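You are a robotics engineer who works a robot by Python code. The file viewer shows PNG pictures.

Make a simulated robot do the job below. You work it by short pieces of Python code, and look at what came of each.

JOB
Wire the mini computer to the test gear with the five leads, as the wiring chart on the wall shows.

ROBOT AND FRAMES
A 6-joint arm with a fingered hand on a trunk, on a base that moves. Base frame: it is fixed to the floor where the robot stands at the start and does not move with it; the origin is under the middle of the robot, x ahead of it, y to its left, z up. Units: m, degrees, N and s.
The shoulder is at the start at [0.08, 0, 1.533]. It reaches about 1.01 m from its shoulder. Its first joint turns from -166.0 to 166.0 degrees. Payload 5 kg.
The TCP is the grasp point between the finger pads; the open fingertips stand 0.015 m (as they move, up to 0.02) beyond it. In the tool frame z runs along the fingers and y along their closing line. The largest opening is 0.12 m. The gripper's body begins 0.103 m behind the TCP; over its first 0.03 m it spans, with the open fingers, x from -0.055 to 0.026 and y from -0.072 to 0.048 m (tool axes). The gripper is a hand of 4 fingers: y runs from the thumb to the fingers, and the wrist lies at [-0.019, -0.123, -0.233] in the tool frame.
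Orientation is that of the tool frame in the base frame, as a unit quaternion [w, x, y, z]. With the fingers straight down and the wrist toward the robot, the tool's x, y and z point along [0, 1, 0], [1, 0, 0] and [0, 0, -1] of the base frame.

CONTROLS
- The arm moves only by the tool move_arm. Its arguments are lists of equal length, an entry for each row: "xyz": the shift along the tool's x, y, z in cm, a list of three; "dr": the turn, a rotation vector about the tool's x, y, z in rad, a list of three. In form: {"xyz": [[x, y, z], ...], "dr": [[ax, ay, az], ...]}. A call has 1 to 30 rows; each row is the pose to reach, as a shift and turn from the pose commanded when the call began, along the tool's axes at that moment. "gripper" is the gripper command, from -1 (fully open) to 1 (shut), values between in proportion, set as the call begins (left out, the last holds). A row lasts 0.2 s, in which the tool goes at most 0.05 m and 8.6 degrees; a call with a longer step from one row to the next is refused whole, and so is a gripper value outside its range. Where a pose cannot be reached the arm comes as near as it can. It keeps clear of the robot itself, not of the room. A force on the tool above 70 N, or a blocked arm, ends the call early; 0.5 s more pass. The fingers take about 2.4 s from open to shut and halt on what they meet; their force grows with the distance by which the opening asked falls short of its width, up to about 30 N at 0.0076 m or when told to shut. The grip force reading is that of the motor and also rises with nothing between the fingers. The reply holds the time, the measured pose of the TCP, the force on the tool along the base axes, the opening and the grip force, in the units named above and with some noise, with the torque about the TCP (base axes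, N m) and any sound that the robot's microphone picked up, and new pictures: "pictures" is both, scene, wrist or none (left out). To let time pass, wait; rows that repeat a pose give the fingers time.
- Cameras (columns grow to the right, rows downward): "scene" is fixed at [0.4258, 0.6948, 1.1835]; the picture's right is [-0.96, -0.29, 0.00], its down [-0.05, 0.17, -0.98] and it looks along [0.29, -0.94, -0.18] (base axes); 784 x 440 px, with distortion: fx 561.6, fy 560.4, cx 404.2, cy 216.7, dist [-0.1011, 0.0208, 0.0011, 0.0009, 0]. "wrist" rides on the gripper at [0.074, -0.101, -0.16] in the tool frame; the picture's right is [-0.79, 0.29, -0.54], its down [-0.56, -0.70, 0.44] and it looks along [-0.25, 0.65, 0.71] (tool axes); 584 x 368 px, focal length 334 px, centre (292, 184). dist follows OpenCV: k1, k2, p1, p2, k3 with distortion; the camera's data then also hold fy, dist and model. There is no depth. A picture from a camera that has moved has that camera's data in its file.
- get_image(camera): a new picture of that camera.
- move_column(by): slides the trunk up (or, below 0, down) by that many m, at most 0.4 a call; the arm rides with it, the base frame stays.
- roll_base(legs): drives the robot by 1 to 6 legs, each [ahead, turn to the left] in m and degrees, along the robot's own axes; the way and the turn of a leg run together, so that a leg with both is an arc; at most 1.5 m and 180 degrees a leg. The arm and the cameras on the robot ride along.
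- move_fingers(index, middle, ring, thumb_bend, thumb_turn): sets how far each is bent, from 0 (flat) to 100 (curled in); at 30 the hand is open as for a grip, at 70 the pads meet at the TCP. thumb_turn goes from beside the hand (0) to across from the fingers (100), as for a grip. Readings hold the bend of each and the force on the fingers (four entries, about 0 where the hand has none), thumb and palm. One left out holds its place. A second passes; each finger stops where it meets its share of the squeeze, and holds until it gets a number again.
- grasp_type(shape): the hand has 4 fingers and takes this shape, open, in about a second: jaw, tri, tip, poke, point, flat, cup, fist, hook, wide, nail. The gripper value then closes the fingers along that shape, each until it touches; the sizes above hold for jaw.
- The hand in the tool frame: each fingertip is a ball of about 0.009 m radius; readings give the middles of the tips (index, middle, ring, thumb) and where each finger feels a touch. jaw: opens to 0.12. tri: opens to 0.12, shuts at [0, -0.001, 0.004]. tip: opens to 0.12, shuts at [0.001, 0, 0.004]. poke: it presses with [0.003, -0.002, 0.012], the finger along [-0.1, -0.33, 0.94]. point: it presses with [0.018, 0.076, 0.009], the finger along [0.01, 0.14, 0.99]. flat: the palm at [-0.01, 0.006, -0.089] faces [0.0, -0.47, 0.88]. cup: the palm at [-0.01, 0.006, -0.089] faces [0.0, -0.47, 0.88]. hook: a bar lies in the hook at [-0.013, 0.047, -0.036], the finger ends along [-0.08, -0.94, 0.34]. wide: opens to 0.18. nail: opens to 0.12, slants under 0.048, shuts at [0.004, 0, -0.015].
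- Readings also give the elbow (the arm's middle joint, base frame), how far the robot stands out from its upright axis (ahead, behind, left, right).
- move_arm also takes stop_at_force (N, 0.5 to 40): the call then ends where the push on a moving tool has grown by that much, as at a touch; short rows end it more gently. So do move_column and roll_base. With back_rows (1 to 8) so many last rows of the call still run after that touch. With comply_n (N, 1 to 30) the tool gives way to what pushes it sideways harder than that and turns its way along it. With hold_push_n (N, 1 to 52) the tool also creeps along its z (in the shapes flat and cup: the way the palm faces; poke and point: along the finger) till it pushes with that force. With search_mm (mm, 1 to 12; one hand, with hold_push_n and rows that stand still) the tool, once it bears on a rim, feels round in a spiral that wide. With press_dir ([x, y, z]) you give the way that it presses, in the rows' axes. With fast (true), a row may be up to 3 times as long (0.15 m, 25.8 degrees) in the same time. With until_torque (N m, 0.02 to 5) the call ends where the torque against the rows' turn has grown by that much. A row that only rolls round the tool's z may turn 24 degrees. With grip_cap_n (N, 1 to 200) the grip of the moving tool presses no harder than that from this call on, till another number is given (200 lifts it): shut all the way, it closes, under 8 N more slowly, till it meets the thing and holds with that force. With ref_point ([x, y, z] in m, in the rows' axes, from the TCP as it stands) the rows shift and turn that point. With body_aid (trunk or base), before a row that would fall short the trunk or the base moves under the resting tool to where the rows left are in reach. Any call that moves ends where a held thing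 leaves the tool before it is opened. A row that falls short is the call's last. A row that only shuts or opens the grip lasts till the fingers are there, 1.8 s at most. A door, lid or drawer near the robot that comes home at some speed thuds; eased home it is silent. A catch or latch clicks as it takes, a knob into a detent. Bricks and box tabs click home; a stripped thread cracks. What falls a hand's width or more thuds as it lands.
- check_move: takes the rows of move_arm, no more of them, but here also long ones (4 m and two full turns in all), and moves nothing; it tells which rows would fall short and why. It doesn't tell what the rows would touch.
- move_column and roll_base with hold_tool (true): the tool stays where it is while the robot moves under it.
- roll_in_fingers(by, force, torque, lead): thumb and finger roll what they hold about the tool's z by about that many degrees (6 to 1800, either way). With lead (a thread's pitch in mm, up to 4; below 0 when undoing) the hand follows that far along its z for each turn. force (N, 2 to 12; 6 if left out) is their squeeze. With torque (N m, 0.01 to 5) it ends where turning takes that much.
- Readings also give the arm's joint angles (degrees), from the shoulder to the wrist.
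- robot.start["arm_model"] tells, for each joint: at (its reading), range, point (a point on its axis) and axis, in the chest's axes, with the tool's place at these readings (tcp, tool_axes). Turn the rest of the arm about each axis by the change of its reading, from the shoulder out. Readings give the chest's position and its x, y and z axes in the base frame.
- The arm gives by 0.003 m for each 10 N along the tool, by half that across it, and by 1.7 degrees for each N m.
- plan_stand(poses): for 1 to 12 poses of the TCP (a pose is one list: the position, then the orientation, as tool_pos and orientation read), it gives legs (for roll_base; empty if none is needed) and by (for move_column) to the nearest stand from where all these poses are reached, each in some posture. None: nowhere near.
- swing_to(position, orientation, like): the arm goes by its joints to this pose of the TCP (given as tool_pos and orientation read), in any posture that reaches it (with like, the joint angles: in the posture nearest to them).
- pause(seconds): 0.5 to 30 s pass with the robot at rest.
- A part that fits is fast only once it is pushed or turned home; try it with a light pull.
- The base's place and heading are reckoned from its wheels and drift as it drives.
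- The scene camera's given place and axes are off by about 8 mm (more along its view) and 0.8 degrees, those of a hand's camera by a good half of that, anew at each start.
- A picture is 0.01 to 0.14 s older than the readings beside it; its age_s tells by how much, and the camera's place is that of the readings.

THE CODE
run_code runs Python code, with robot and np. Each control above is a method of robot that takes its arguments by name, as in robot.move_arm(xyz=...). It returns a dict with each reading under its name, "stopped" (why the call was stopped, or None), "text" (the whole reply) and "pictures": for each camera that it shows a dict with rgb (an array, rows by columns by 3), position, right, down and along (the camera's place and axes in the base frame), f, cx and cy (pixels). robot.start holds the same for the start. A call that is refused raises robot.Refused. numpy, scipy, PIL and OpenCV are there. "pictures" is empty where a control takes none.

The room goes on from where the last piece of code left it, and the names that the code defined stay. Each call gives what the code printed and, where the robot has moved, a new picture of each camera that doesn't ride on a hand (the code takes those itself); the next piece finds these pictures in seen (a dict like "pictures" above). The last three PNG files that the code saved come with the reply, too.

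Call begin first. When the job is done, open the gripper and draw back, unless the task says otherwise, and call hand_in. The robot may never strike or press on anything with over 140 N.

Request:
begin()

```text
The code runs in /workdir/runs/start0.
clock: 0.0
tool_pos: [0.5425, 0.2428, 1.2072]
orientation: [-0.001, 0.708, 0.706, 0.0]
force: [0.8, -0.4, 0.8]
wrist_torque: [-0.01, -0.02, -0.02]
gripper_width: 0.1196
finger_force: 0.0
shape: jaw
bend: [30.0, 30.0, 30.0, 30.0, 97.0]
finger forces: [0.0, 0.0, 0.0, 0.1, 0.1, 0.0]
fingertips: [[0.0083, 0.0678, 0.0035], [-0.0141, 0.0685, 0.0047], [-0.0358, 0.0684, -0.0011], [-0.0002, -0.0695, 0.0021]]
joint angles: [-33.2, 22.7, 0.0, 125.0, -21.1, -114.0, 18.8]
elbow: [0.2404, 0.1083, 1.176]
trunk travel left (down, up): [-0.813, 0.027]
robot x, y, heading: [0.0036, 0.0007, -0.1]
stands out: [0.636, 0.296, 0.338, 0.338]
chest position: [-0.0003, 0.0008, 1.5331]
chest axes: [[1.0, 0.0, -0.0001], [0.0, 1.0, -0.0001], [0.0001, 0.0001, 1.0]]
at 0 s; pictures: scene
```

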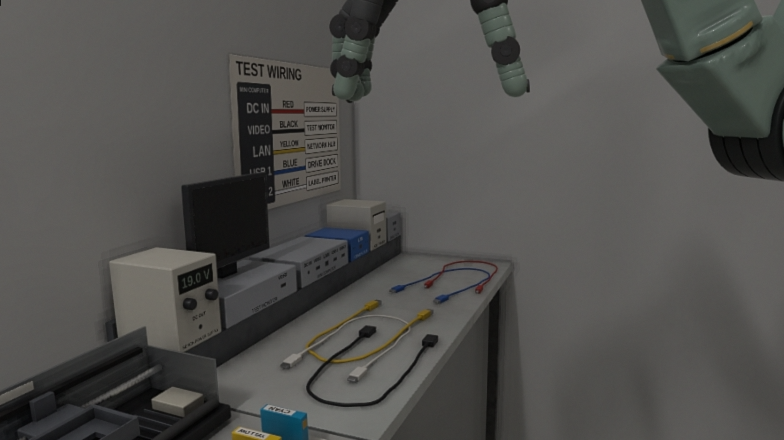

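```python
import pprint
from PIL import Image
s=robot.start
for k,v in s.items():
    if k not in('pictures','text'): print(k,v)
for k,p in s['pictures'].items():
    print(k,{a:b for a,b in p.items() if a!='rgb'})
r=robot.get_image(camera='wrist')
print(r.keys())
p=r['pictures']['wrist'];print({a:b for a,b in p.items() if a!='rgb'})
Image.fromarray(p['rgb']).resize((1168,736),Image.LANCZOS).save('w.png')
r=robot.get_image(camera='scene')
p=r['pictures']['scene']
Image.fromarray(p['rgb']).resize((1568,880),Image.LANCZOS).save('s.png')
import time
```

```text
stopped None
clock 0.0
tool_pos [0.5425, 0.2428, 1.2072]
orientation [-0.001, 0.708, 0.706, 0.0]
force [0.8, -0.4, 0.8]
wrist_torque [-0.01, -0.02, -0.02]
gripper_width 0.1196
finger_force 0.0
shape jaw
bend [30.0, 30.0, 30.0, 30.0, 97.0]
finger forces [0.0, 0.0, 0.0, 0.1, 0.1, 0.0]
fingertips [[0.0083, 0.0678, 0.0035], [-0.0141, 0.0685, 0.0047], [-0.0358, 0.0684, -0.0011], [-0.0002, -0.0695, 0.0021]]
joint angles [-33.2, 22.7, 0.0, 125.0, -21.1, -114.0, 18.8]
elbow [0.2404, 0.1083, 1.176]
trunk travel left (down, up) [-0.813, 0.027]
robot x, y, heading [0.0036, 0.0007, -0.1]
stands out [0.636, 0.296, 0.338, 0.338]
chest position [-0.0003, 0.0008, 1.5331]
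chest axes [[1.0, 0.0, -0.0001], [0.0, 1.0, -0.0001], [0.0001, 0.0001, 1.0]]
arm_model {'at': [-33.24, 22.75, 0.0, 124.97, -21.1, -113.97, 18.84], 'range': [[-164.0, 164.0], [-66.0, 124.0], [0.0, 0.0], [2.0, 147.0], [-164.0, 164.0], [-115.0, 115.0], [-172.0, 172.0]], 'point': [[0.0799, -0.0001, 0.1051], [0.0799, -0.0001, 0.0001], [0.1194, 0.0258, -0.1126], [0.2414, 0.1058, -0.3604], [0.3174, 0.1555, -0.2891], [0.4206, 0.2232, -0.0937], [0.4627, 0.2233, -0.1496]], 'axis': [[0.0001, 0.0001, -1.0], [0.5482, -0.8364, 0.0], [0.0, 0.0, 0.0], [0.5482, -0.8364, 0.0], [0.4466, 0.2927, 0.8455], [0.2569, -0.9471, 0.1922], [0.6017, 0.0011, -0.7987]], 'slides': [False, False, False, False, False, False, False], 'tcp': [0.5435, 0.243, -0.3266], 'tool_axes': [[0.0011, 1.0, 0.0022], [1.0, -0.0011, -0.0001], [-0.0001, 0.0022, -1.0]]}
scene {'position': array([0.4258, 0.6948, 1.1835]), 'right': array([-0.9555, -0.295 ,  0.    ]), 'down': array([-0.0537,  0.1737, -0.9833]), 'along': array([ 0.2901, -0.9396, -0.1818]), 'f': 561.6, 'cx': 404.2, 'cy': 216.7, 'fy': 560.4, 'dist': array([-0.1011,  0.0208,  0.0011,  0.0009,  0.    ]), 'model': 'radial', 'age_s': 0.075}
wrist {'position': array([0.4427, 0.3163, 1.3678]), 'right': array([ 0.288 , -0.7909,  0.54  ]), 'down': array([-0.7009, -0.5584, -0.4438]), 'along': array([ 0.6526, -0.2506, -0.7152]), 'f': 334.4, 'cx': 292.0, 'cy': 184.0, 'age_s': 0.092}
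dict_keys(['stopped', 'text', 'taken', 'pictures'])
{'position': array([0.4427, 0.3163, 1.3678]), 'right': array([ 0.288 , -0.7909,  0.54  ]), 'down': array([-0.7009, -0.5584, -0.4438]), 'along': array([ 0.6526, -0.2506, -0.7152]), 'f': 334.4, 'cx': 292.0, 'cy': 184.0, 'age_s': 0.092}
at 0 s; pictures: w.png, s.png
```

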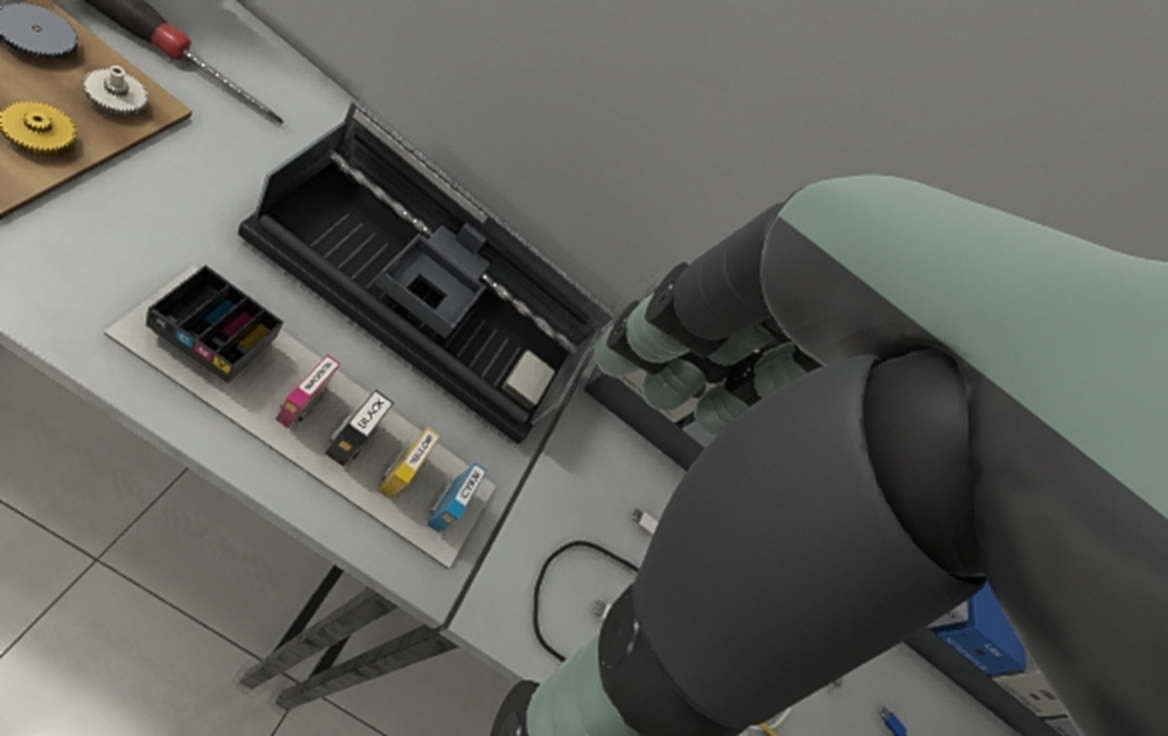

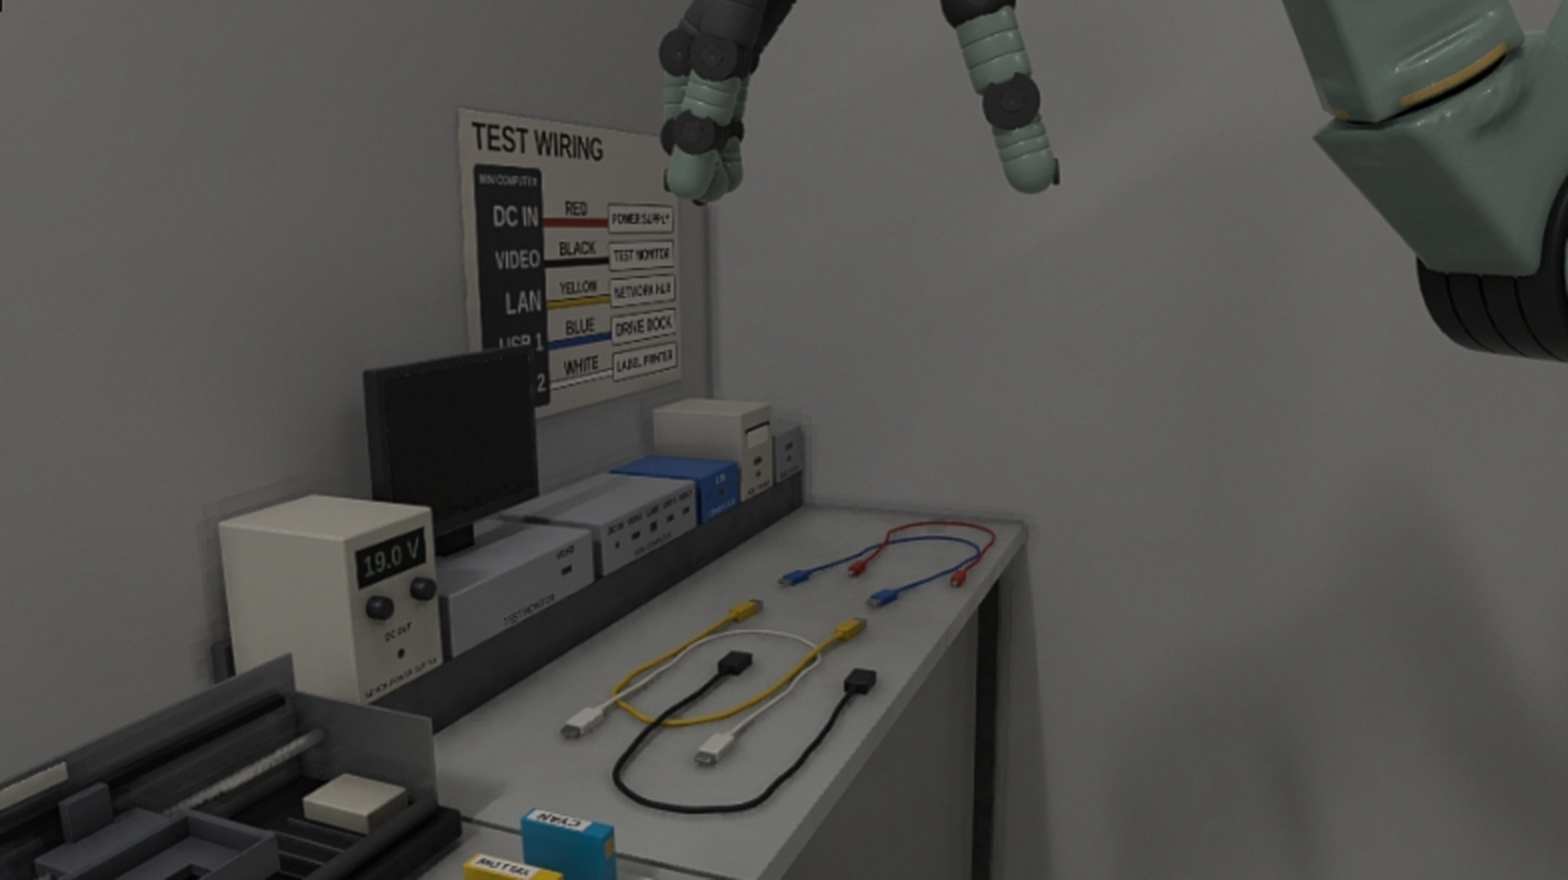

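```python
src = r'''
import numpy as np, cv2, pickle, os, time
from PIL import Image, ImageDraw
from scipy.spatial.transform import Rotation as Rot
np.set_printoptions(precision=4,suppress=True,linewidth=160)
def q2R(q): return Rot.from_quat([q[1],q[2],q[3],q[0]]).as_matrix()
def R2q(R):
    q=Rot.from_matrix(R).as_quat(); return [float(q[3]),float(q[0]),float(q[1]),float(q[2])]
def Rv(ax,deg): 
    ax=np.array(ax,float); return Rot.from_rotvec(ax/np.linalg.norm(ax)*np.radians(deg)).as_matrix()
def camR(p):
    M=np.stack([p['right'],p['down'],p['along']],1); u,s,vt=np.linalg.svd(M); return u@vt
def Kof(p): return np.array([[p['f'],0,p['cx']],[0,p.get('fy',p['f']),p['cy']],[0,0,1.]])
def ray(p,u,v):
    if 'dist' in p:
        x,y=cv2.undistortPoints(np.array([[[u,v]]],float),Kof(p),np.array(p['dist'],float))[0,0]
    else: x,y=(u-p['cx'])/p['f'],(v-p['cy'])/p['f']
    d=camR(p)@np.array([x,y,1.]); return np.array(p['position'],float),d/np.linalg.norm(d)
def proj(p,X):
    X=np.atleast_2d(np.array(X,float)); c=(X-p['position'])@camR(p)
    d=np.array(p['dist'],float) if 'dist' in p else np.zeros(5)
    return cv2.projectPoints(c,np.zeros(3),np.zeros(3),Kof(p),d)[0][:,0]
def onplane(p,u,v,ax,val):
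    o,d=ray(p,u,v); return o+d*(val-o[ax])/d[ax]
def tri(obs):
    A=np.zeros((3,3));b=np.zeros(3);rs=[]
    for p,u,v in obs:
        o,d=ray(p,u,v);M=np.eye(3)-np.outer(d,d);A+=M;b+=M@o;rs.append((o,M))
    X=np.linalg.solve(A,b); return X,np.array([np.linalg.norm(M@(X-o)) for o,M in rs])
def save(p,name,sc=2,box=None,gamma=1.0):
    a=p['rgb'] if isinstance(p,dict) else p
    if gamma!=1: a=(255*(a/255.)**gamma).astype(np.uint8)
    im=Image.fromarray(a)
    if box: im=im.crop(box)
    im.resize((int(im.width*sc),int(im.height*sc)),Image.BICUBIC).save(name)
'''
open('lib0.py','w').write(src); exec(src)
W0=robot.start['pictures']['wrist'];S0=robot.start['pictures']['scene']
print(tri([(W0,637/2,516/2),(S0,568/2,731/2)]))
print(tri([(W0,598/2,609/2),(S0,705/2,758/2)]))
print(tri([(W0,885/2,712/2),(S0,784/2,582/2)]))
for n,(u,v) in dict(corner=(1025,522),back=(803,506),front=(765,878),base=(440,735),red1=(857,568),red2=(958,578),blue1=(795,577),blue2=(882,598),y1=(745,610),y2=(850,628),k1=(735,662),k2=(860,681)).items():
    print(n,[onplane(S0,u/2,v/2,2,z) for z in (0.8,0.85)])
```

```text
(array([ 0.826 , -0.0009,  0.808 ]), array([0.0047, 0.0047]))
(array([0.708 , 0.0156, 0.8128]), array([0.0042, 0.0042]))
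(array([ 0.7865, -0.4011,  0.8062]), array([0.0051, 0.0051]))
corner [array([ 0.5747, -0.7562,  0.8   ]), array([ 0.5553, -0.567 ,  0.85  ])]
back [array([ 0.8807, -0.753 ,  0.8   ]), array([ 0.8214, -0.5643,  0.85  ])]
front [array([0.629 , 0.1252, 0.8   ]), array([0.6025, 0.1995, 0.85  ])]
base [array([0.9314, 0.0203, 0.8   ]), array([0.8655, 0.1083, 0.85  ])]
red1 [array([ 0.7354, -0.4958,  0.8   ]), array([ 0.6951, -0.3406,  0.85  ])]
red2 [array([ 0.6188, -0.4923,  0.8   ]), array([ 0.5937, -0.3375,  0.85  ])]
blue1 [array([ 0.7927, -0.4431,  0.8   ]), array([ 0.7449, -0.2948,  0.85  ])]
blue2 [array([ 0.6836, -0.4015,  0.8   ]), array([ 0.65  , -0.2586,  0.85  ])]
y1 [array([ 0.8077, -0.3238,  0.8   ]), array([ 0.7579, -0.191 ,  0.85  ])]
y2 [array([ 0.6923, -0.3051,  0.8   ]), array([ 0.6576, -0.1747,  0.85  ])]
k1 [array([ 0.7679, -0.1905,  0.8   ]), array([ 0.7233, -0.0751,  0.85  ])]
k2 [array([ 0.6503, -0.1822,  0.8   ]), array([ 0.621 , -0.0678,  0.85  ])]
at 0 s; pictures: none, as the robot has not moved
```

```python
src = r'''
AM=robot.start['arm_model']
JI=[0,1,3,4,5,6]
def fk(q,chest=None):
    R=np.eye(3);t=np.zeros(3);pts=[]
    for i in range(7):
        pts.append(R@np.array(AM['point'][i])+t)
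        if i==2: continue
        a=np.array(AM['axis'][i]);p=np.array(AM['point'][i])
        Ri=Rv(a,q[i]-AM['at'][i]); t=R@(p-Ri@p)+t; R=R@Ri
    P=R@np.array(AM['tcp'])+t; Rt=R@np.array(AM['tool_axes']).T
    if chest is not None:
        c,C=chest; return C@P+c,C@Rt,[C@p+c for p in pts]
    return P,Rt,pts
from scipy.optimize import least_squares
def ik(P,R,q0,chest):
    lo=np.array([AM['range'][i][0] for i in JI]);hi=np.array([AM['range'][i][1] for i in JI])
    def f(x):
        q=np.zeros(7);q[JI]=x;p,r,_=fk(q,chest)
        return np.r_[(p-P),0.2*Rot.from_matrix(r@R.T).as_rotvec()]
    s=least_squares(f,np.clip(np.array(q0,float)[JI],lo+.1,hi-.1),bounds=(lo,hi),x_scale=50,max_nfev=60)
    q=np.zeros(7);q[JI]=s.x;return q,np.linalg.norm(s.fun)
class St: pass
if 'ST' not in globals():
    ST=St(); ST.last=robot.start; ST.P=np.array(robot.start['tool_pos']); ST.R=q2R(robot.start['orientation']); ST.pics={}; ST.n=0
def chest(): return np.array(ST.last['chest position']),np.array(ST.last['chest axes']).T
def upd(r,sync=False):
    ST.last=r
    if sync: ST.P=np.array(r['tool_pos']);ST.R=q2R(r['orientation'])
    return r
def meas(r=None):
    r=r or ST.last; return np.array(r['tool_pos']),q2R(r['orientation'])
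def brief(r=None,full=False):
    r=r or ST.last
    P,R=meas(r)
    print('t',r['clock'],'P',P,'dP',(P-ST.P)*1000,'dR',np.degrees(Rot.from_matrix(R@ST.R.T).as_rotvec()).round(1),'F',r['force'],'w',r['gripper_width'],'ff',r['finger forces'],'q',r['joint angles'],'STOP' if r['stopped'] else '',r['stopped'] or '')
    if full: print(r['text'])
    else:
        for l in r['text'].split('\n'):
            k=l.split(':')[0]
            if k not in ('clock','tool_pos','orientation','force','wrist_torque','gripper_width','finger_force','shape','bend','finger forces','fingertips','joint angles','elbow','trunk travel left (down, up)','robot x, y, heading','stands out','chest position','chest axes') and l.strip(): print('   >>',l)
def rows_to(wps,step=0.03,dstep=6.0,P0=None,R0=None):
    P0=ST.P if P0 is None else P0; R0=ST.R if R0 is None else R0
    out=[];p,R=P0,R0
    for P1,R1 in wps:
        P1=np.array(P1,float); R1=R if R1 is None else R1
        rv=Rot.from_matrix(R1@R.T).as_rotvec()
        n=max(1,int(np.ceil(max(np.linalg.norm(P1-p)/step,np.degrees(np.linalg.norm(rv))/dstep)-1e-6)))
        for i in range(1,n+1): out.append((p+(P1-p)*i/n,Rot.from_rotvec(rv*i/n).as_matrix()@R))
        p,R=P1,R1
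    return out
def rel(rows):
    return dict(xyz=[(100*ST.R.T@(p-ST.P)).tolist() for p,R in rows],dr=[Rot.from_matrix(ST.R.T@R).as_rotvec().tolist() for p,R in rows])
def path(wps,step=0.03,dstep=6.0,hold=0,quiet=False,**kw):
    rows=rows_to(wps,step,dstep); rows+= [rows[-1]]*hold
    while rows:
        ch,rows=rows[:30],rows[30:]
        r=robot.move_arm(**rel(ch),**kw); upd(r)
        ST.P,ST.R=ch[-1]
        P,R=meas(r)
        if r['stopped'] or 'hold_push_n' in kw or 'comply_n' in kw or np.linalg.norm(P-ST.P)>0.012 or np.linalg.norm(Rot.from_matrix(R@ST.R.T).as_rotvec())>0.06:
            if not quiet: brief(r)
            upd(r,True); return r
    if not quiet: brief(r)
    return r
def go(P=None,R=None,**kw): return path([(ST.P if P is None else P,R)],**kw)
def mv(dx=0,dy=0,dz=0,**kw): return go(ST.P+np.array([dx,dy,dz]),**kw)
def chk(wps):
    rows=[(np.array(p,float),R) for p,R in wps]
    print(robot.check_move(**rel(rows))['text'])
def pic(cam='wrist',name=None):
    p=robot.get_image(camera=cam)['pictures'][cam]
    ST.n+=1; p['P'],p['R']=meas(); p['id']=ST.n; p['last']={k:v for k,v in ST.last.items() if k!='pictures'}
    ST.pics[ST.n]=p
    if name: ST.pics[name]=p
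    return p
def Rw(yaw=0,tilt=0,roll=0):
    # plug axis horizontal at heading yaw; fingers lean forward by tilt
    R=np.array([[1,0,0],[0,-1,0],[0,0,-1.]])
    return Rv([0,0,1],yaw)@Rv([1,0,0],roll)@Rv([0,1,0],-tilt)@R
def col(by,**kw):
    r=robot.move_column(by=by,**kw); upd(r,True); brief(r); return r
'''
open('lib1.py','w').write(src); exec(src)
print(fk(robot.start['joint angles'],chest())[:2])
print(Rw(0,40))
for yaw,tilt,P in [(0,40,(0.62,0.0,1.1)),(45,20,(0.62,0.0,1.1)),(90,0,(0.62,-0.1,1.1))]:
    print(ik(np.array(P),Rw(yaw,tilt),ST.last['joint angles'],chest()))
r=robot.grasp_type(shape='tip');upd(r);print(r['text'])
save(pic(),'w.png')
```

```text
(array([0.543 , 0.2432, 1.2061]), array([[ 0.0013,  1.    , -0.001 ],
       [ 1.    , -0.0013,  0.0014],
       [ 0.0014, -0.001 , -1.    ]]))
[[ 0.766   0.      0.6428]
 [ 0.     -1.      0.    ]
 [ 0.6428  0.     -0.766 ]]
(array([-18.0122,   5.9083,   0.    , 113.6194, -47.021 , -92.2137, 107.9424]), np.float64(2.4603167158966362e-11))
(array([ -2.526 ,   7.6096,   0.    , 120.1474, -15.0409, -88.7927,  49.2533]), np.float64(3.115271448090037e-11))
(array([ 16.0544,  15.3289,   0.    , 113.3455,   9.5894, -92.7239, -12.4807]), np.float64(2.8609289720119236e-08))
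clock: 0.9
tool_pos: [0.5423, 0.2428, 1.2073]
orientation: [-0.001, 0.708, 0.706, 0.0]
force: [-0.2, -0.3, 0.7]
wrist_torque: [-0.02, 0.01, -0.04]
gripper_width: 0.1159
finger_force: 0.1
shape: tip
bend: [32.0, 90.0, 94.0, 30.0, 97.0]
finger forces: [0.0, 0.1, 0.0, 0.1, 0.0, 0.0]
fingertips: [[0.0002, 0.0639, 0.005], [-0.0113, -0.0039, -0.05], [-0.0331, -0.0096, -0.0637], [-0.0003, -0.0701, 0.0024]]
joint angles: [-33.3, 22.7, 0.0, 125.0, -21.1, -114.0, 18.8]
elbow: [0.2399, 0.108, 1.173]
trunk travel left (down, up): [-0.813, 0.027]
robot x, y, heading: [0.0036, 0.0007, -0.1]
stands out: [0.62, 0.296, 0.338, 0.338]
chest position: [-0.0004, 0.0008, 1.5331]
chest axes: [[1.0, 0.0, 0.0], [0.0, 1.0, -0.0001], [0.0, 0.0001, 1.0]]
at 1 s; pictures: scene, w.png
```

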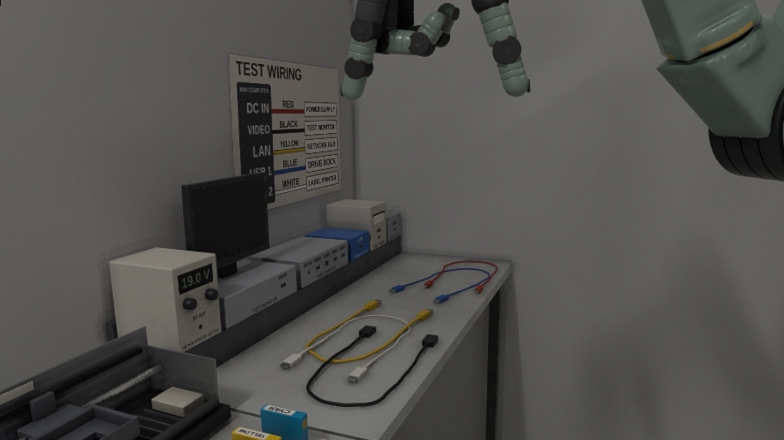

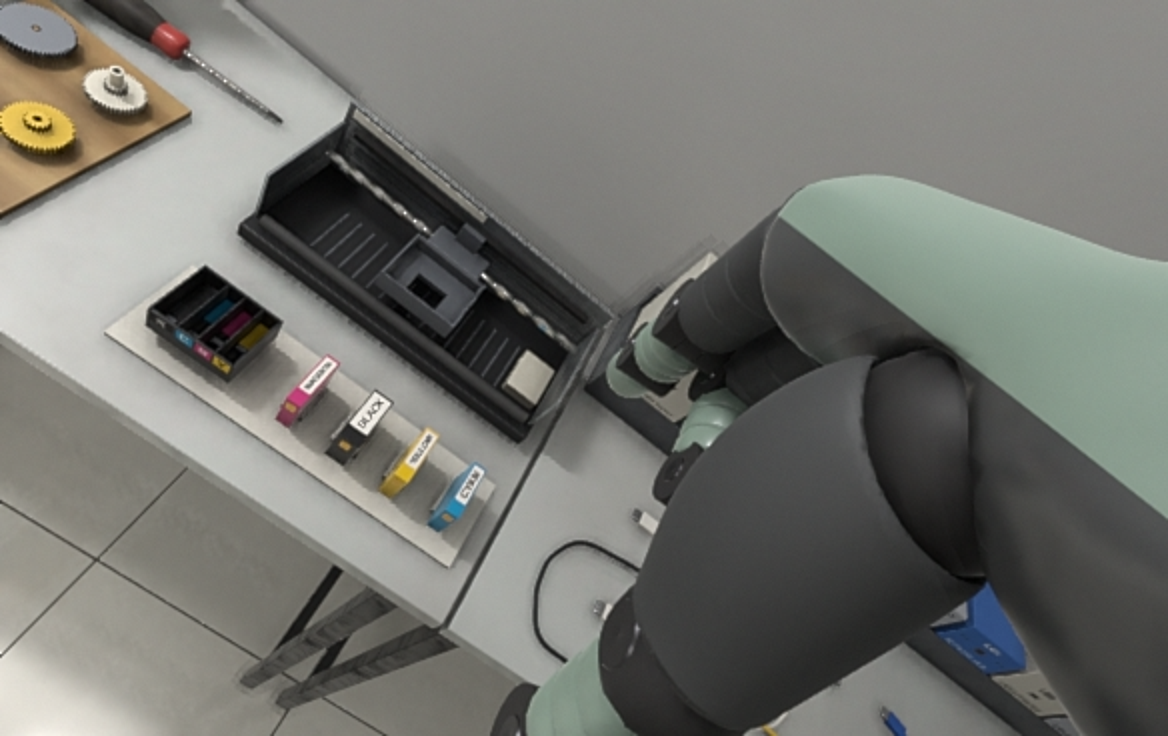

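```python
go((0.62,0.0,1.12),Rw(0,30))
save(pic(name='a1'),'w.png')
print(ST.last['stands out'])
```

```text
t 4.6 P [ 0.6223 -0.      1.1204] dP [ 2.3 -0.   0.4] dR [ 0.2 -0.4  0.3] F [-0.4, 0.2, -0.2] w 0.1159 ff [0.0, 0.0, 0.1, 0.0, 0.0, 0.1] q [-16.7, 12.5, 0.0, 113.2, -45.0, -103.2, 97.0]  
   >> joints allow a turn about the tool's z of: [20.0, -200.0]
[0.638, 0.296, 0.338, 0.338]
at 5 s; pictures: scene, w.png
```

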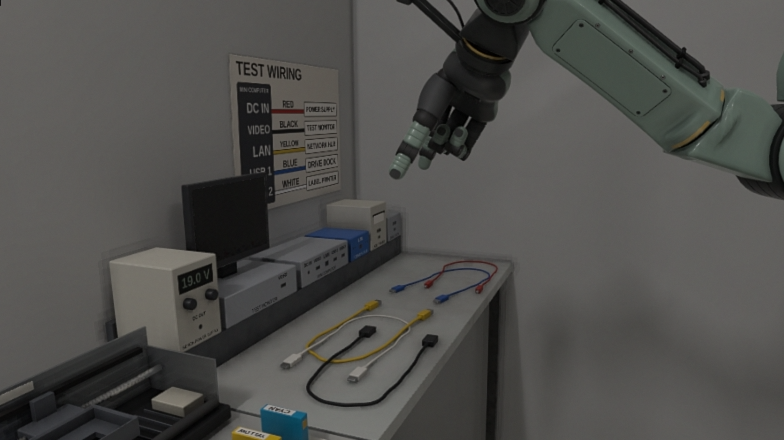

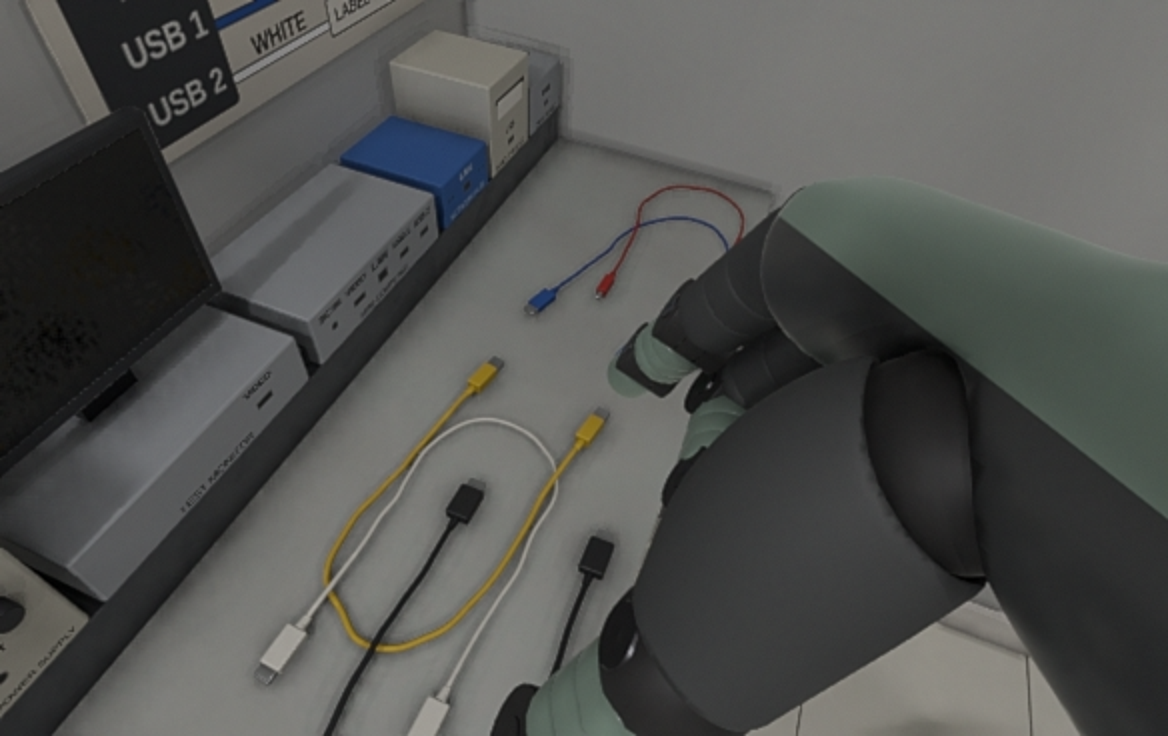

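```python
A1=ST.pics['a1']
for n,(a,b) in dict(corner=((775,192),(1025,522)),back=((560,137),(803,506)),red1=((605,287),(857,568)),blue1=((542,300),(795,577)),y1=((485,375),(745,610)),y2=((590,428),(850,628)),k1=((465,503),(735,662)),k2=((597,557),(860,681)),w1=((283,647),(585,720)),video=((265,400),(567,570)),dcin=((335,326),(617,545)),usb2=((424,230),(686,510)),lan=((467,187),(721,492)),prn=((511,140),(758,474)),dock=((546,103),(789,458)),montop=((133,107),(535,348))).items():
    print(n,*tri([(A1,a[0]/2,a[1]/2),(S0,b[0]/2,b[1]/2)]))
CAMP=ST.R.T@(A1['position']-ST.P); print(CAMP)
for yaw,tilt,P in [(150,30,(0.5,0.1,1.15)),(180,30,(0.5,0.1,1.15)),(-45,-20,(0.5,0.1,1.15)),(-30,-30,(0.5,0.1,1.15))]:
    q,e=ik(np.array(P),Rw(yaw,tilt),[0,12,0,113,0,-100,90-yaw],chest());print(yaw,tilt,q,e)
```

```text
corner [ 0.5605 -0.6792  0.8238] [0.0071 0.0071]
back [ 0.8641 -0.7245  0.8083] [0.0072 0.0072]
red1 [ 0.713  -0.4285  0.8226] [0.0048 0.0048]
blue1 [ 0.7703 -0.3894  0.8185] [0.0049 0.0049]
y1 [ 0.7845 -0.2729  0.8192] [0.0039 0.0039]
y2 [ 0.6728 -0.2443  0.8239] [0.0032 0.0032]
k1 [ 0.7457 -0.1414  0.8213] [0.003 0.003]
k2 [ 0.6334 -0.1303  0.8234] [0.0035 0.0035]
w1 [ 0.8145 -0.0009  0.8204] [0.0013 0.0013]
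video [ 0.9019 -0.1391  0.8878] [0.0023 0.0023]
dcin [ 0.8967 -0.2271  0.8866] [0.003 0.003]
usb2 [ 0.8882 -0.3744  0.8855] [0.0039 0.0039]
lan [ 0.8792 -0.4555  0.8874] [0.0048 0.0048]
prn [ 0.8729 -0.5647  0.8858] [0.0057 0.0057]
dock [ 0.8643 -0.6615  0.8874] [0.0063 0.0063]
montop [ 0.9614 -0.1933  1.0782] [0.003 0.003]
[ 0.0742 -0.1008 -0.1605]
150 30 [  10.1958   17.3097    0.      108.0973   58.0339 -115.      -25.4649] 0.031478733614323746
180 30 [   6.5911   20.1039    0.       99.4779   60.971  -115.      -44.7912] 0.09536275840216915
-45 -20 [ -15.4513    2.1603    0.      124.5348  -10.0546 -115.      134.8597] 0.20740310235809423
-30 -30 [ -18.1928    5.4205    0.      119.8605  -23.662  -115.      106.3238] 0.21766678177947096
at 5 s; pictures: none, as the robot has not moved
```

```python
r=robot.roll_base(legs=[[0,-70]],hold_tool=True);upd(r,True);print(r['text'])
```

```text
clock: 15.0
tool_pos: [0.6222, -0.0036, 1.1181]
orientation: [0.002, 0.966, -0.005, 0.259]
force: [0.7, -0.6, 0.3]
wrist_torque: [-0.04, -0.02, 0.0]
gripper_width: 0.1159
finger_force: 0.0
shape: tip
bend: [32.0, 93.0, 95.0, 30.0, 97.0]
finger forces: [0.0, 0.0, 0.1, 0.0, 0.0, 0.0]
fingertips: [[0.0002, 0.0639, 0.005], [-0.012, -0.0043, -0.0562], [-0.0334, -0.0088, -0.0649], [-0.0003, -0.0701, 0.0024]]
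joint angles: [-93.3, 22.4, 0.0, 98.2, -47.1, -104.2, 104.7]
elbow: [0.2028, -0.0012, 1.17]
trunk travel left (down, up): [-0.813, 0.027]
robot x, y, heading: [0.0005, -0.001, -70.5]
stands out: [0.296, 0.296, 0.625, 0.338]
chest position: [-0.0001, 0.0008, 1.5331]
chest axes: [[0.3359, -0.9419, 0.0], [0.9419, 0.3359, -0.0002], [0.0002, 0.0, 1.0]]
at 15 s; pictures: scene
```

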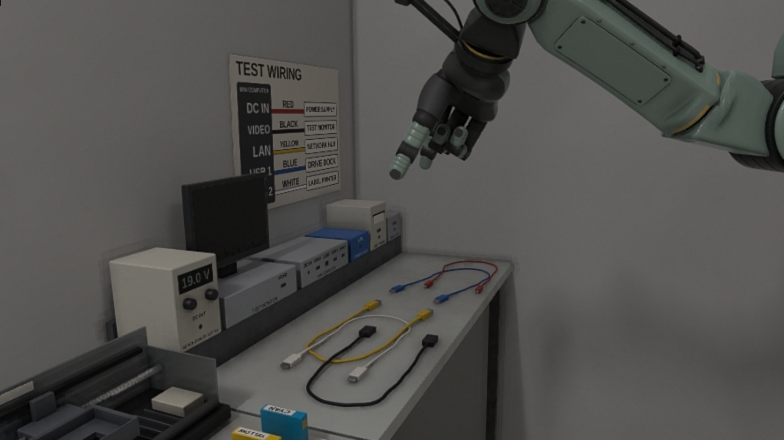

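```python
r=robot.roll_base(legs=[[0.19,0]],hold_tool=True);upd(r,True);brief();print(r['robot x, y, heading'])
r=robot.roll_base(legs=[[0,68]],hold_tool=True);upd(r,True);brief();print(r['robot x, y, heading'])
r=robot.roll_base(legs=[[0.08,0]],hold_tool=True);upd(r,True);print(r['text'])
save(pic(name='a2'),'w.png')
```

```text
t 19.2 P [ 0.6246 -0.0075  1.1173] dP [0. 0. 0.] dR [0. 0. 0.] F [0.3, 0.1, -0.4] w 0.1159 ff [0.0, 0.1, 0.1, 0.1, 0.0, 0.0] q [-113.5, 28.3, 0.0, 88.3, -51.6, -115.1, 120.1]  
[0.0682, -0.1784, -70.7]
t 20.6 P [ 0.6245 -0.0075  1.1187] dP [0. 0. 0.] dR [0. 0. 0.] F [0.0, -0.2, -0.3] w 0.1159 ff [0.0, 0.0, 0.0, 0.0, 0.0, 0.1] q [-110.9, 27.7, 0.0, 89.3, -51.5, -115.2, 119.6]  
   >> cut short: leg 1
[0.0649, -0.1818, -68.1]
clock: 21.6
tool_pos: [0.6254, -0.0065, 1.1165]
orientation: [0.001, 0.966, -0.004, 0.257]
force: [-0.2, 0.7, 0.1]
wrist_torque: [-0.04, 0.0, 0.0]
gripper_width: 0.1159
finger_force: 0.0
shape: tip
bend: [32.0, 93.0, 95.0, 30.0, 97.0]
finger forces: [0.0, 0.1, 0.0, 0.1, 0.0, 0.1]
fingertips: [[0.0002, 0.0639, 0.005], [-0.012, -0.0043, -0.0562], [-0.0334, -0.0088, -0.0649], [-0.0003, -0.0701, 0.0024]]
joint angles: [-111.5, 28.1, 0.0, 88.5, -51.6, -115.3, 120.3]
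elbow: [0.2621, -0.1071, 1.1912]
trunk travel left (down, up): [-0.813, 0.027]
robot x, y, heading: [0.0697, -0.1866, -67.9]
stands out: [0.296, 0.296, 0.628, 0.338]
chest position: [0.0675, -0.1839, 1.5328]
chest axes: [[0.3756, -0.9268, 0.001], [0.9268, 0.3756, -0.0001], [-0.0002, 0.001, 1.0]]
cut short: leg 1
at 22 s; pictures: scene, w.png
```

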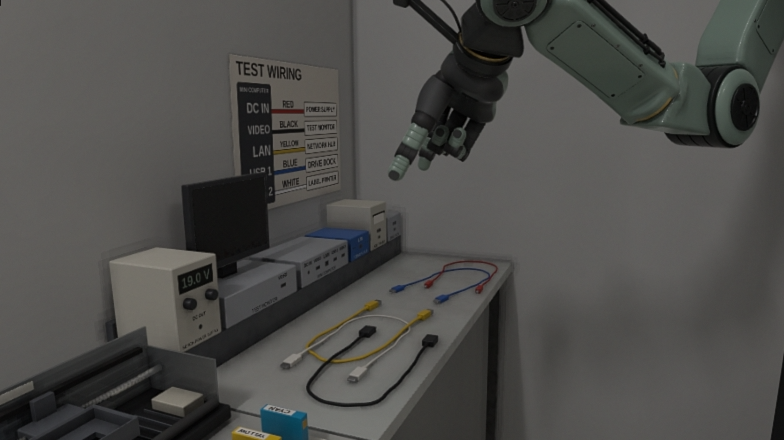

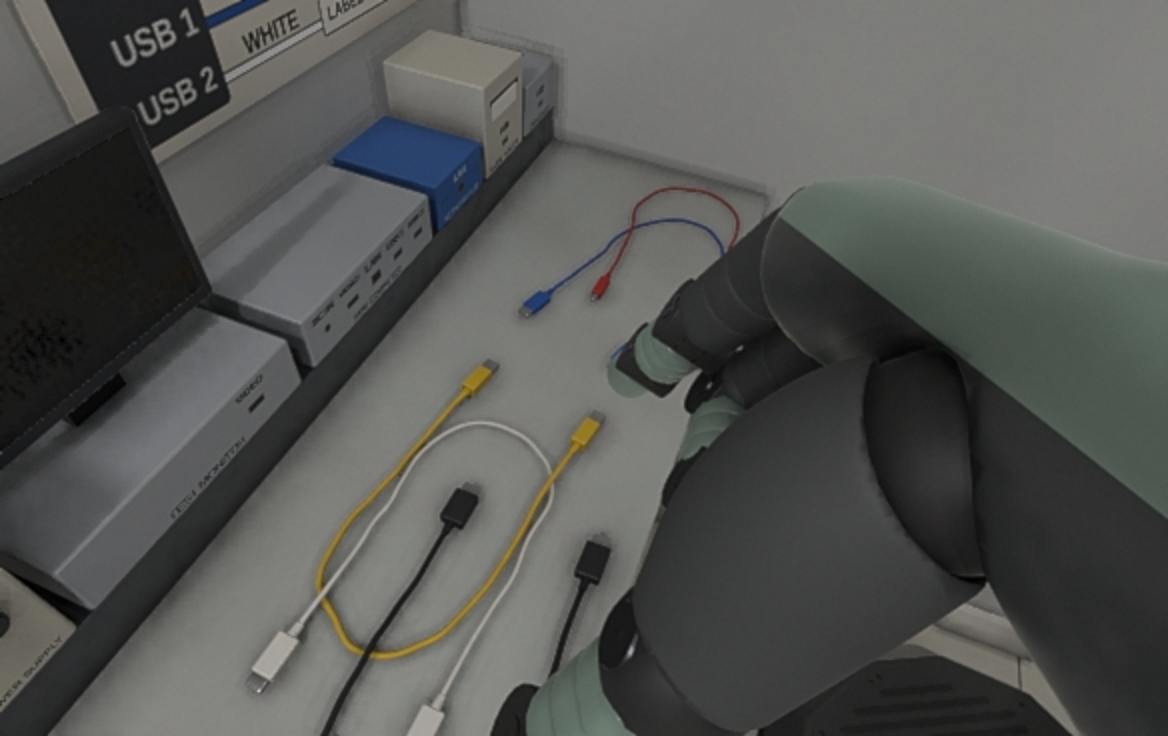

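```python
go((0.69,-0.06,1.08),Rw(0,50))
r=robot.roll_base(legs=[[0,65]],hold_tool=True);upd(r,True);brief();print(r['robot x, y, heading'])
if abs(r['robot x, y, heading'][2])<8:
    r=robot.roll_base(legs=[[0.08,0]],hold_tool=True);upd(r,True);print(r['text'])
save(pic(name='a2'),'w.png')
```

```text
t 22.9 P [ 0.6916 -0.0611  1.0806] dP [ 1.6 -1.1  0.6] dR [-0.1  0.2 -0. ] F [-0.3, -0.5, 1.1] w 0.1159 ff [0.0, 0.0, 0.0, 0.0, 0.1, 0.0] q [-106.7, 20.5, 0.0, 84.4, -58.5, -92.1, 136.9]  
   >> joints allow a turn about the tool's z of: [50.0, -100.0]
t 32.6 P [ 0.6918 -0.0594  1.08  ] dP [0. 0. 0.] dR [0. 0. 0.] F [-0.8, -0.6, 0.1] w 0.1159 ff [0.0, 0.0, 0.1, 0.0, 0.1, 0.1] q [-38.4, 8.9, 0.0, 101.0, -57.3, -91.8, 131.0]  
[0.0657, -0.1859, -2.9]
clock: 34.7
tool_pos: [0.6924, -0.0608, 1.0802]
orientation: [-0.003, 0.907, 0.001, 0.422]
force: [-0.2, 0.1, 0.2]
wrist_torque: [0.01, 0.01, 0.02]
gripper_width: 0.1159
finger_force: 0.0
shape: tip
bend: [32.0, 93.0, 95.0, 30.0, 97.0]
finger forces: [0.0, 0.0, 0.0, 0.0, 0.1, 0.0]
fingertips: [[0.0002, 0.0639, 0.005], [-0.012, -0.0043, -0.0562], [-0.0334, -0.0088, -0.0649], [-0.0003, -0.0701, 0.0024]]
joint angles: [-46.0, 0.7, 0.0, 110.9, -59.8, -98.8, 133.2]
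elbow: [0.2599, -0.1623, 1.1283]
trunk travel left (down, up): [-0.813, 0.027]
robot x, y, heading: [0.1438, -0.1927, -2.9]
stands out: [0.56, 0.296, 0.338, 0.338]
chest position: [0.1476, -0.1897, 1.5335]
chest axes: [[0.9986, -0.0527, -0.0011], [0.0527, 0.9986, 0.0], [0.0011, 0.0, 1.0]]
at 35 s; pictures: scene, w.png
```

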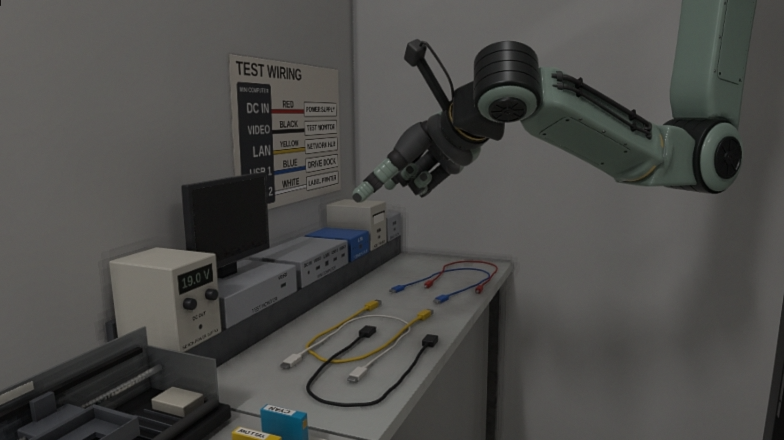

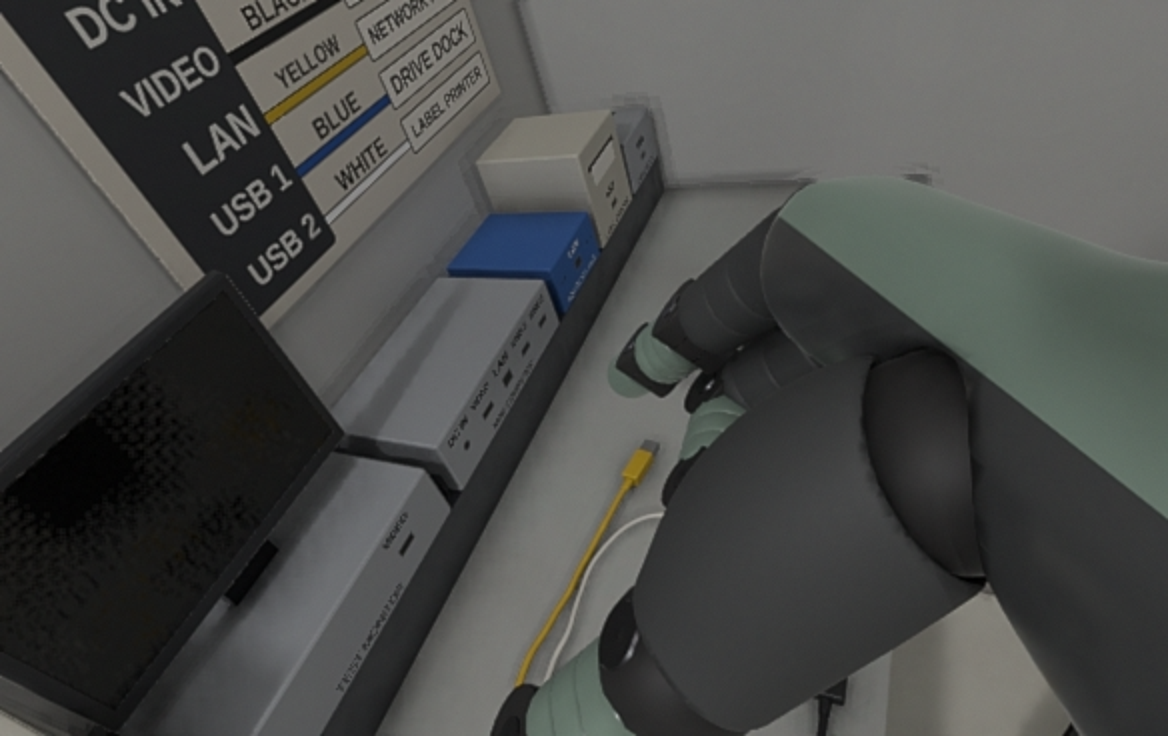

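```python
src=r'''
W0=robot.start['pictures']['wrist']
_R0=q2R(robot.start['orientation'])
CAMP=np.array([0.0742,-0.1008,-0.1605]); CAMR=_R0.T@camR(W0)
if 'BYAW' not in globals():
    BYAW=-4.0; BO=np.array([0.912,0.0,0.0]); TZ=0.812
def Rb(): return Rv([0,0,1],BYAW)
def toB(X): return (np.array(X)-BO)@Rb()
def frB(X): return np.array(X,float)@Rb().T+BO
# boxes in bench frame (x=0 panel plane)
BOX=dict(table=[(-0.32,-0.75,0),(0.3,1.2,0.812)],riser=[(0,-0.75,0),(0.3,0.1,0.862)],ps=[(0,-0.03,0),(0.14,0.09,0.99)],monb=[(0,-0.19,0),(0.14,-0.02,0.915)],
 mon=[(0.06,-0.21,0),(0.1,0.0,1.085)],pc=[(0,-0.51,0),(0.14,-0.19,0.92)],prn=[(0,-0.62,0),(0.14,-0.51,0.97)],dock=[(0,-0.72,0),(0.14,-0.6,0.93)],
 wall=[(0.15,-1,0),(0.5,1,2)],side=[(-2,-1,0),(0.5,-0.72,2)],printer=[(-0.12,0.1,0),(0.2,0.55,0.91)],carts=[(-0.27,0.13,0),(-0.12,0.5,0.87)])
def spheres(P,R,q=None,tips=None,fingers=True):
    tips=np.array(ST.last['fingertips'] if tips is None else tips)
    S=[]
    if fingers:
        for n,t in zip(('idx','mid','ring','thumb'),tips): S.append((n,P+R@t,0.009))
    for n,t,r in [('cam',CAMP+np.array([0.004,-0.008,-0.01]),0.028),('stalk',(0.035,-0.085,-0.165),0.015),('palm',(-0.015,-0.012,-0.125),0.052),('knR',(-0.042,0.04,-0.062),0.016),('knR2',(-0.04,0.015,-0.048),0.012),('knI',(0.012,0.05,-0.06),0.017),('thb',(0.005,-0.045,-0.075),0.022),('flange',(-0.019,-0.07,-0.165),0.048),('wr',(-0.019,-0.123,-0.233),0.075)]:
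        S.append((n,P+R@np.array(t),r))
    if q is not None:
        _,_,pts=fk(q,chest())
        for a in np.linspace(0,0.8,5): S.append(('fore',pts[3]*(1-a)+pts[5]*a,0.075))
    return S
def clear(P,R,q=None,tips=None,fingers=True):
    best=(9,'','')
    for n,c,r in spheres(P,R,q,tips,fingers):
        c=toB(c)
        for b,(lo,hi) in BOX.items():
            d=np.linalg.norm(np.maximum(0,np.maximum(np.array(lo)-c,c-np.array(hi))))-r
            if d<best[0]: best=(round(float(d),4),n,b)
    return best
def marg(q): return min(min(q[i]-AM['range'][i][0],AM['range'][i][1]-q[i]) for i in JI)
def simpath(wps,show=True,fingers=True):
    q=np.array(ST.last['joint angles']);wc=(9,);wm=999;we=0
    for p,R in rows_to(wps,0.04,10):
        q,e=ik(p,R,q,chest());wc=min(wc,clear(p,R,q,fingers=fingers));wm=min(wm,marg(q));we=max(we,e)
    if show: print('sim: clear',wc,'margin',round(wm,1),'err',round(we,4),'q',q.round(0))
    return wc,wm,we
def safe(wps,minc=0.015,fingers=True,**kw):
    wc,wm,we=simpath(wps,fingers=fingers)
    if wc[0]<minc or we>0.002: raise RuntimeError('unsafe path')
    return path(wps,**kw)
def viewpose(C,T,pix,phi):
    C=np.array(C,float);d=np.array(T)-C;d/=np.linalg.norm(d)
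    a=CAMR@np.array([(pix[0]-292)/334.4,(pix[1]-184)/334.4,1]);a/=np.linalg.norm(a)
    up=-CAMR[:,1]
    def fr(z,u):
        x=np.cross(u,z);x/=np.linalg.norm(x);return np.stack([x,np.cross(z,x),z],1)
    R=Rv(d,phi)@fr(d,np.array([0,0,1.]) if abs(d[2])<0.98 else np.array([1.,0,0]))@fr(a,up).T
    return C-R@CAMP,R
def scanview(C,T,pix,phis=range(-180,180,15),minc=0.0):
    for phi in phis:
        P,R=viewpose(C,T,pix,phi);c=clear(P,R)
        if c[0]<minc: continue
        q,e=ik(P,R,ST.last['joint angles'],chest())
        print(phi,P,'e',round(e,3),'m',round(marg(q)),clear(P,R,q),q.round(0))
'''
open('lib2.py','w').write(src); exec(src)
col(-0.08)
scanview((0.68,-0.28,0.99),(0.89,-0.3,0.887),(180,150))
```

```text
t 36.2 P [ 0.6907 -0.0611  0.9994] dP [0. 0. 0.] dR [0. 0. 0.] F [0.2, 0.1, 1.0] w 0.1159 ff [0.1, 0.0, 0.1, 0.1, 0.0, 0.0] q [-46.0, 0.8, 0.0, 110.9, -59.9, -98.9, 133.2]  
-165 [ 0.8813 -0.2528  0.9767] e 0.056 m 0 (0.0026, 'idx', 'pc') [  4.   3.   0.  85.  56. -15. 172.]
-150 [ 0.8834 -0.274   0.9852] e 0.065 m 0 (0.0208, 'idx', 'pc') [  4.   4.   0.  83.  71.  -9. 172.]
-135 [ 0.8828 -0.2967  0.9885] e 0.07 m 0 (0.0351, 'idx', 'pc') [  3.   4.   0.  82.  85.  -3. 172.]
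-120 [ 0.8797 -0.3194  0.9864] e 0.0 m 50 (0.0444, 'idx', 'pc') [  5.   8.   0.  97.   5. -37. -91.]
-105 [ 0.8741 -0.3404  0.9791] e 0.0 m 50 (0.048, 'idx', 'pc') [  9.   8.   0.  97.   8. -38. -80.]
-90 [ 0.8664 -0.3584  0.967 ] e 0.0 m 51 (0.0459, 'idx', 'pc') [ 12.   8.   0.  96.  11. -38. -69.]
-75 [ 0.8573 -0.3721  0.951 ] e 0.0 m 52 (0.038, 'idx', 'pc') [ 15.   8.   0.  95.  14. -37. -58.]
-60 [ 0.8472 -0.3806  0.9322] e 0.0 m 54 (0.0249, 'idx', 'pc') [ 17.   7.   0.  93.  18. -36. -46.]
-45 [ 0.837  -0.3833  0.9118] e 0.0 m 56 (0.0076, 'idx', 'pc') [ 19.   7.   0.  91.  20. -35. -35.]
-15 [ 0.8186 -0.371   0.872 ] e 0.0 m 60 (0.0014, 'idx', 'pc') [ 21.   4.   0.  87.  26. -32. -12.]
0 [ 0.8118 -0.3568  0.8552] e 0.0 m 62 (0.0097, 'thumb', 'table') [ 21.   3.   0.  85.  28. -30.   1.]
15 [ 0.8071 -0.3385  0.8422] e 0.0 m 64 (0.0061, 'thumb', 'table') [ 20.   2.   0.  83.  29. -27.  14.]
30 [ 0.805  -0.3173  0.8337] e 0.0 m 65 (0.0093, 'thumb', 'table') [ 18.   1.   0.  82.  29. -25.  30.]
135 [ 0.8514 -0.208   0.9072] e 0.003 m 0 (0.0205, 'idx', 'riser') [ -3.  -0.   0.  87.  -1. -24. 172.]
150 [ 0.8612 -0.2113  0.9277] e 0.018 m 0 (0.0103, 'idx', 'pc') [ -1.   1.   0.  88.  13. -25. 172.]
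at 36 s; pictures: scene
```

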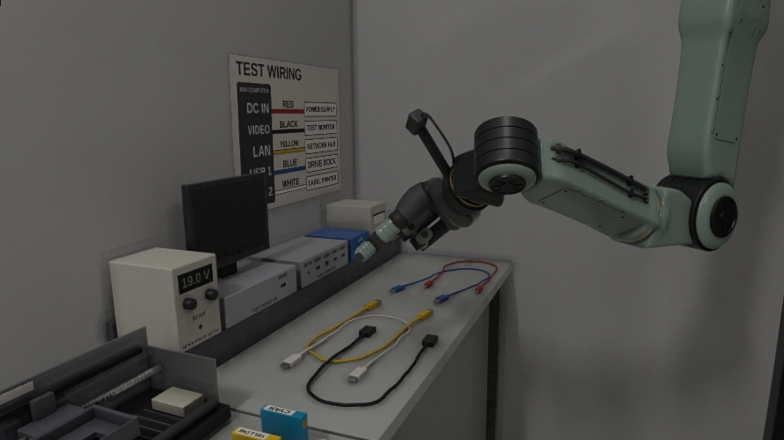

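```python
P,R=viewpose(frB((-0.24,-0.28,0.99)),frB((0,-0.3,0.887)),(180,150),-70)
safe([((0.72,-0.25,1.02),Rw(30,55)),(P,R)],hold=2)
p=pic(name='v1');save(p,'w.png')
```

```text
sim: clear (0.0464, 'idx', 'pc') margin 19.8 err 0.0 q [ 14.   2.   0. 101.   9. -34. -47.]
t 41.8 P [ 0.8232 -0.3682  0.9563] dP [-0.0111  0.1469  2.1509] dR [ 0.1 -0.1  0.1] F [0.6, -0.9, 0.1] w 0.1159 ff [0.0, 0.0, 0.0, 0.1, 0.0, 0.1] q [14.3, 2.3, 0.0, 101.1, 9.4, -34.2, -46.9]  
   >> mean force: [0.31, -0.61, -0.28]
   >> joints allow a turn about the tool's z of: [10.0, -150.0]
at 42 s; pictures: scene, w.png
```

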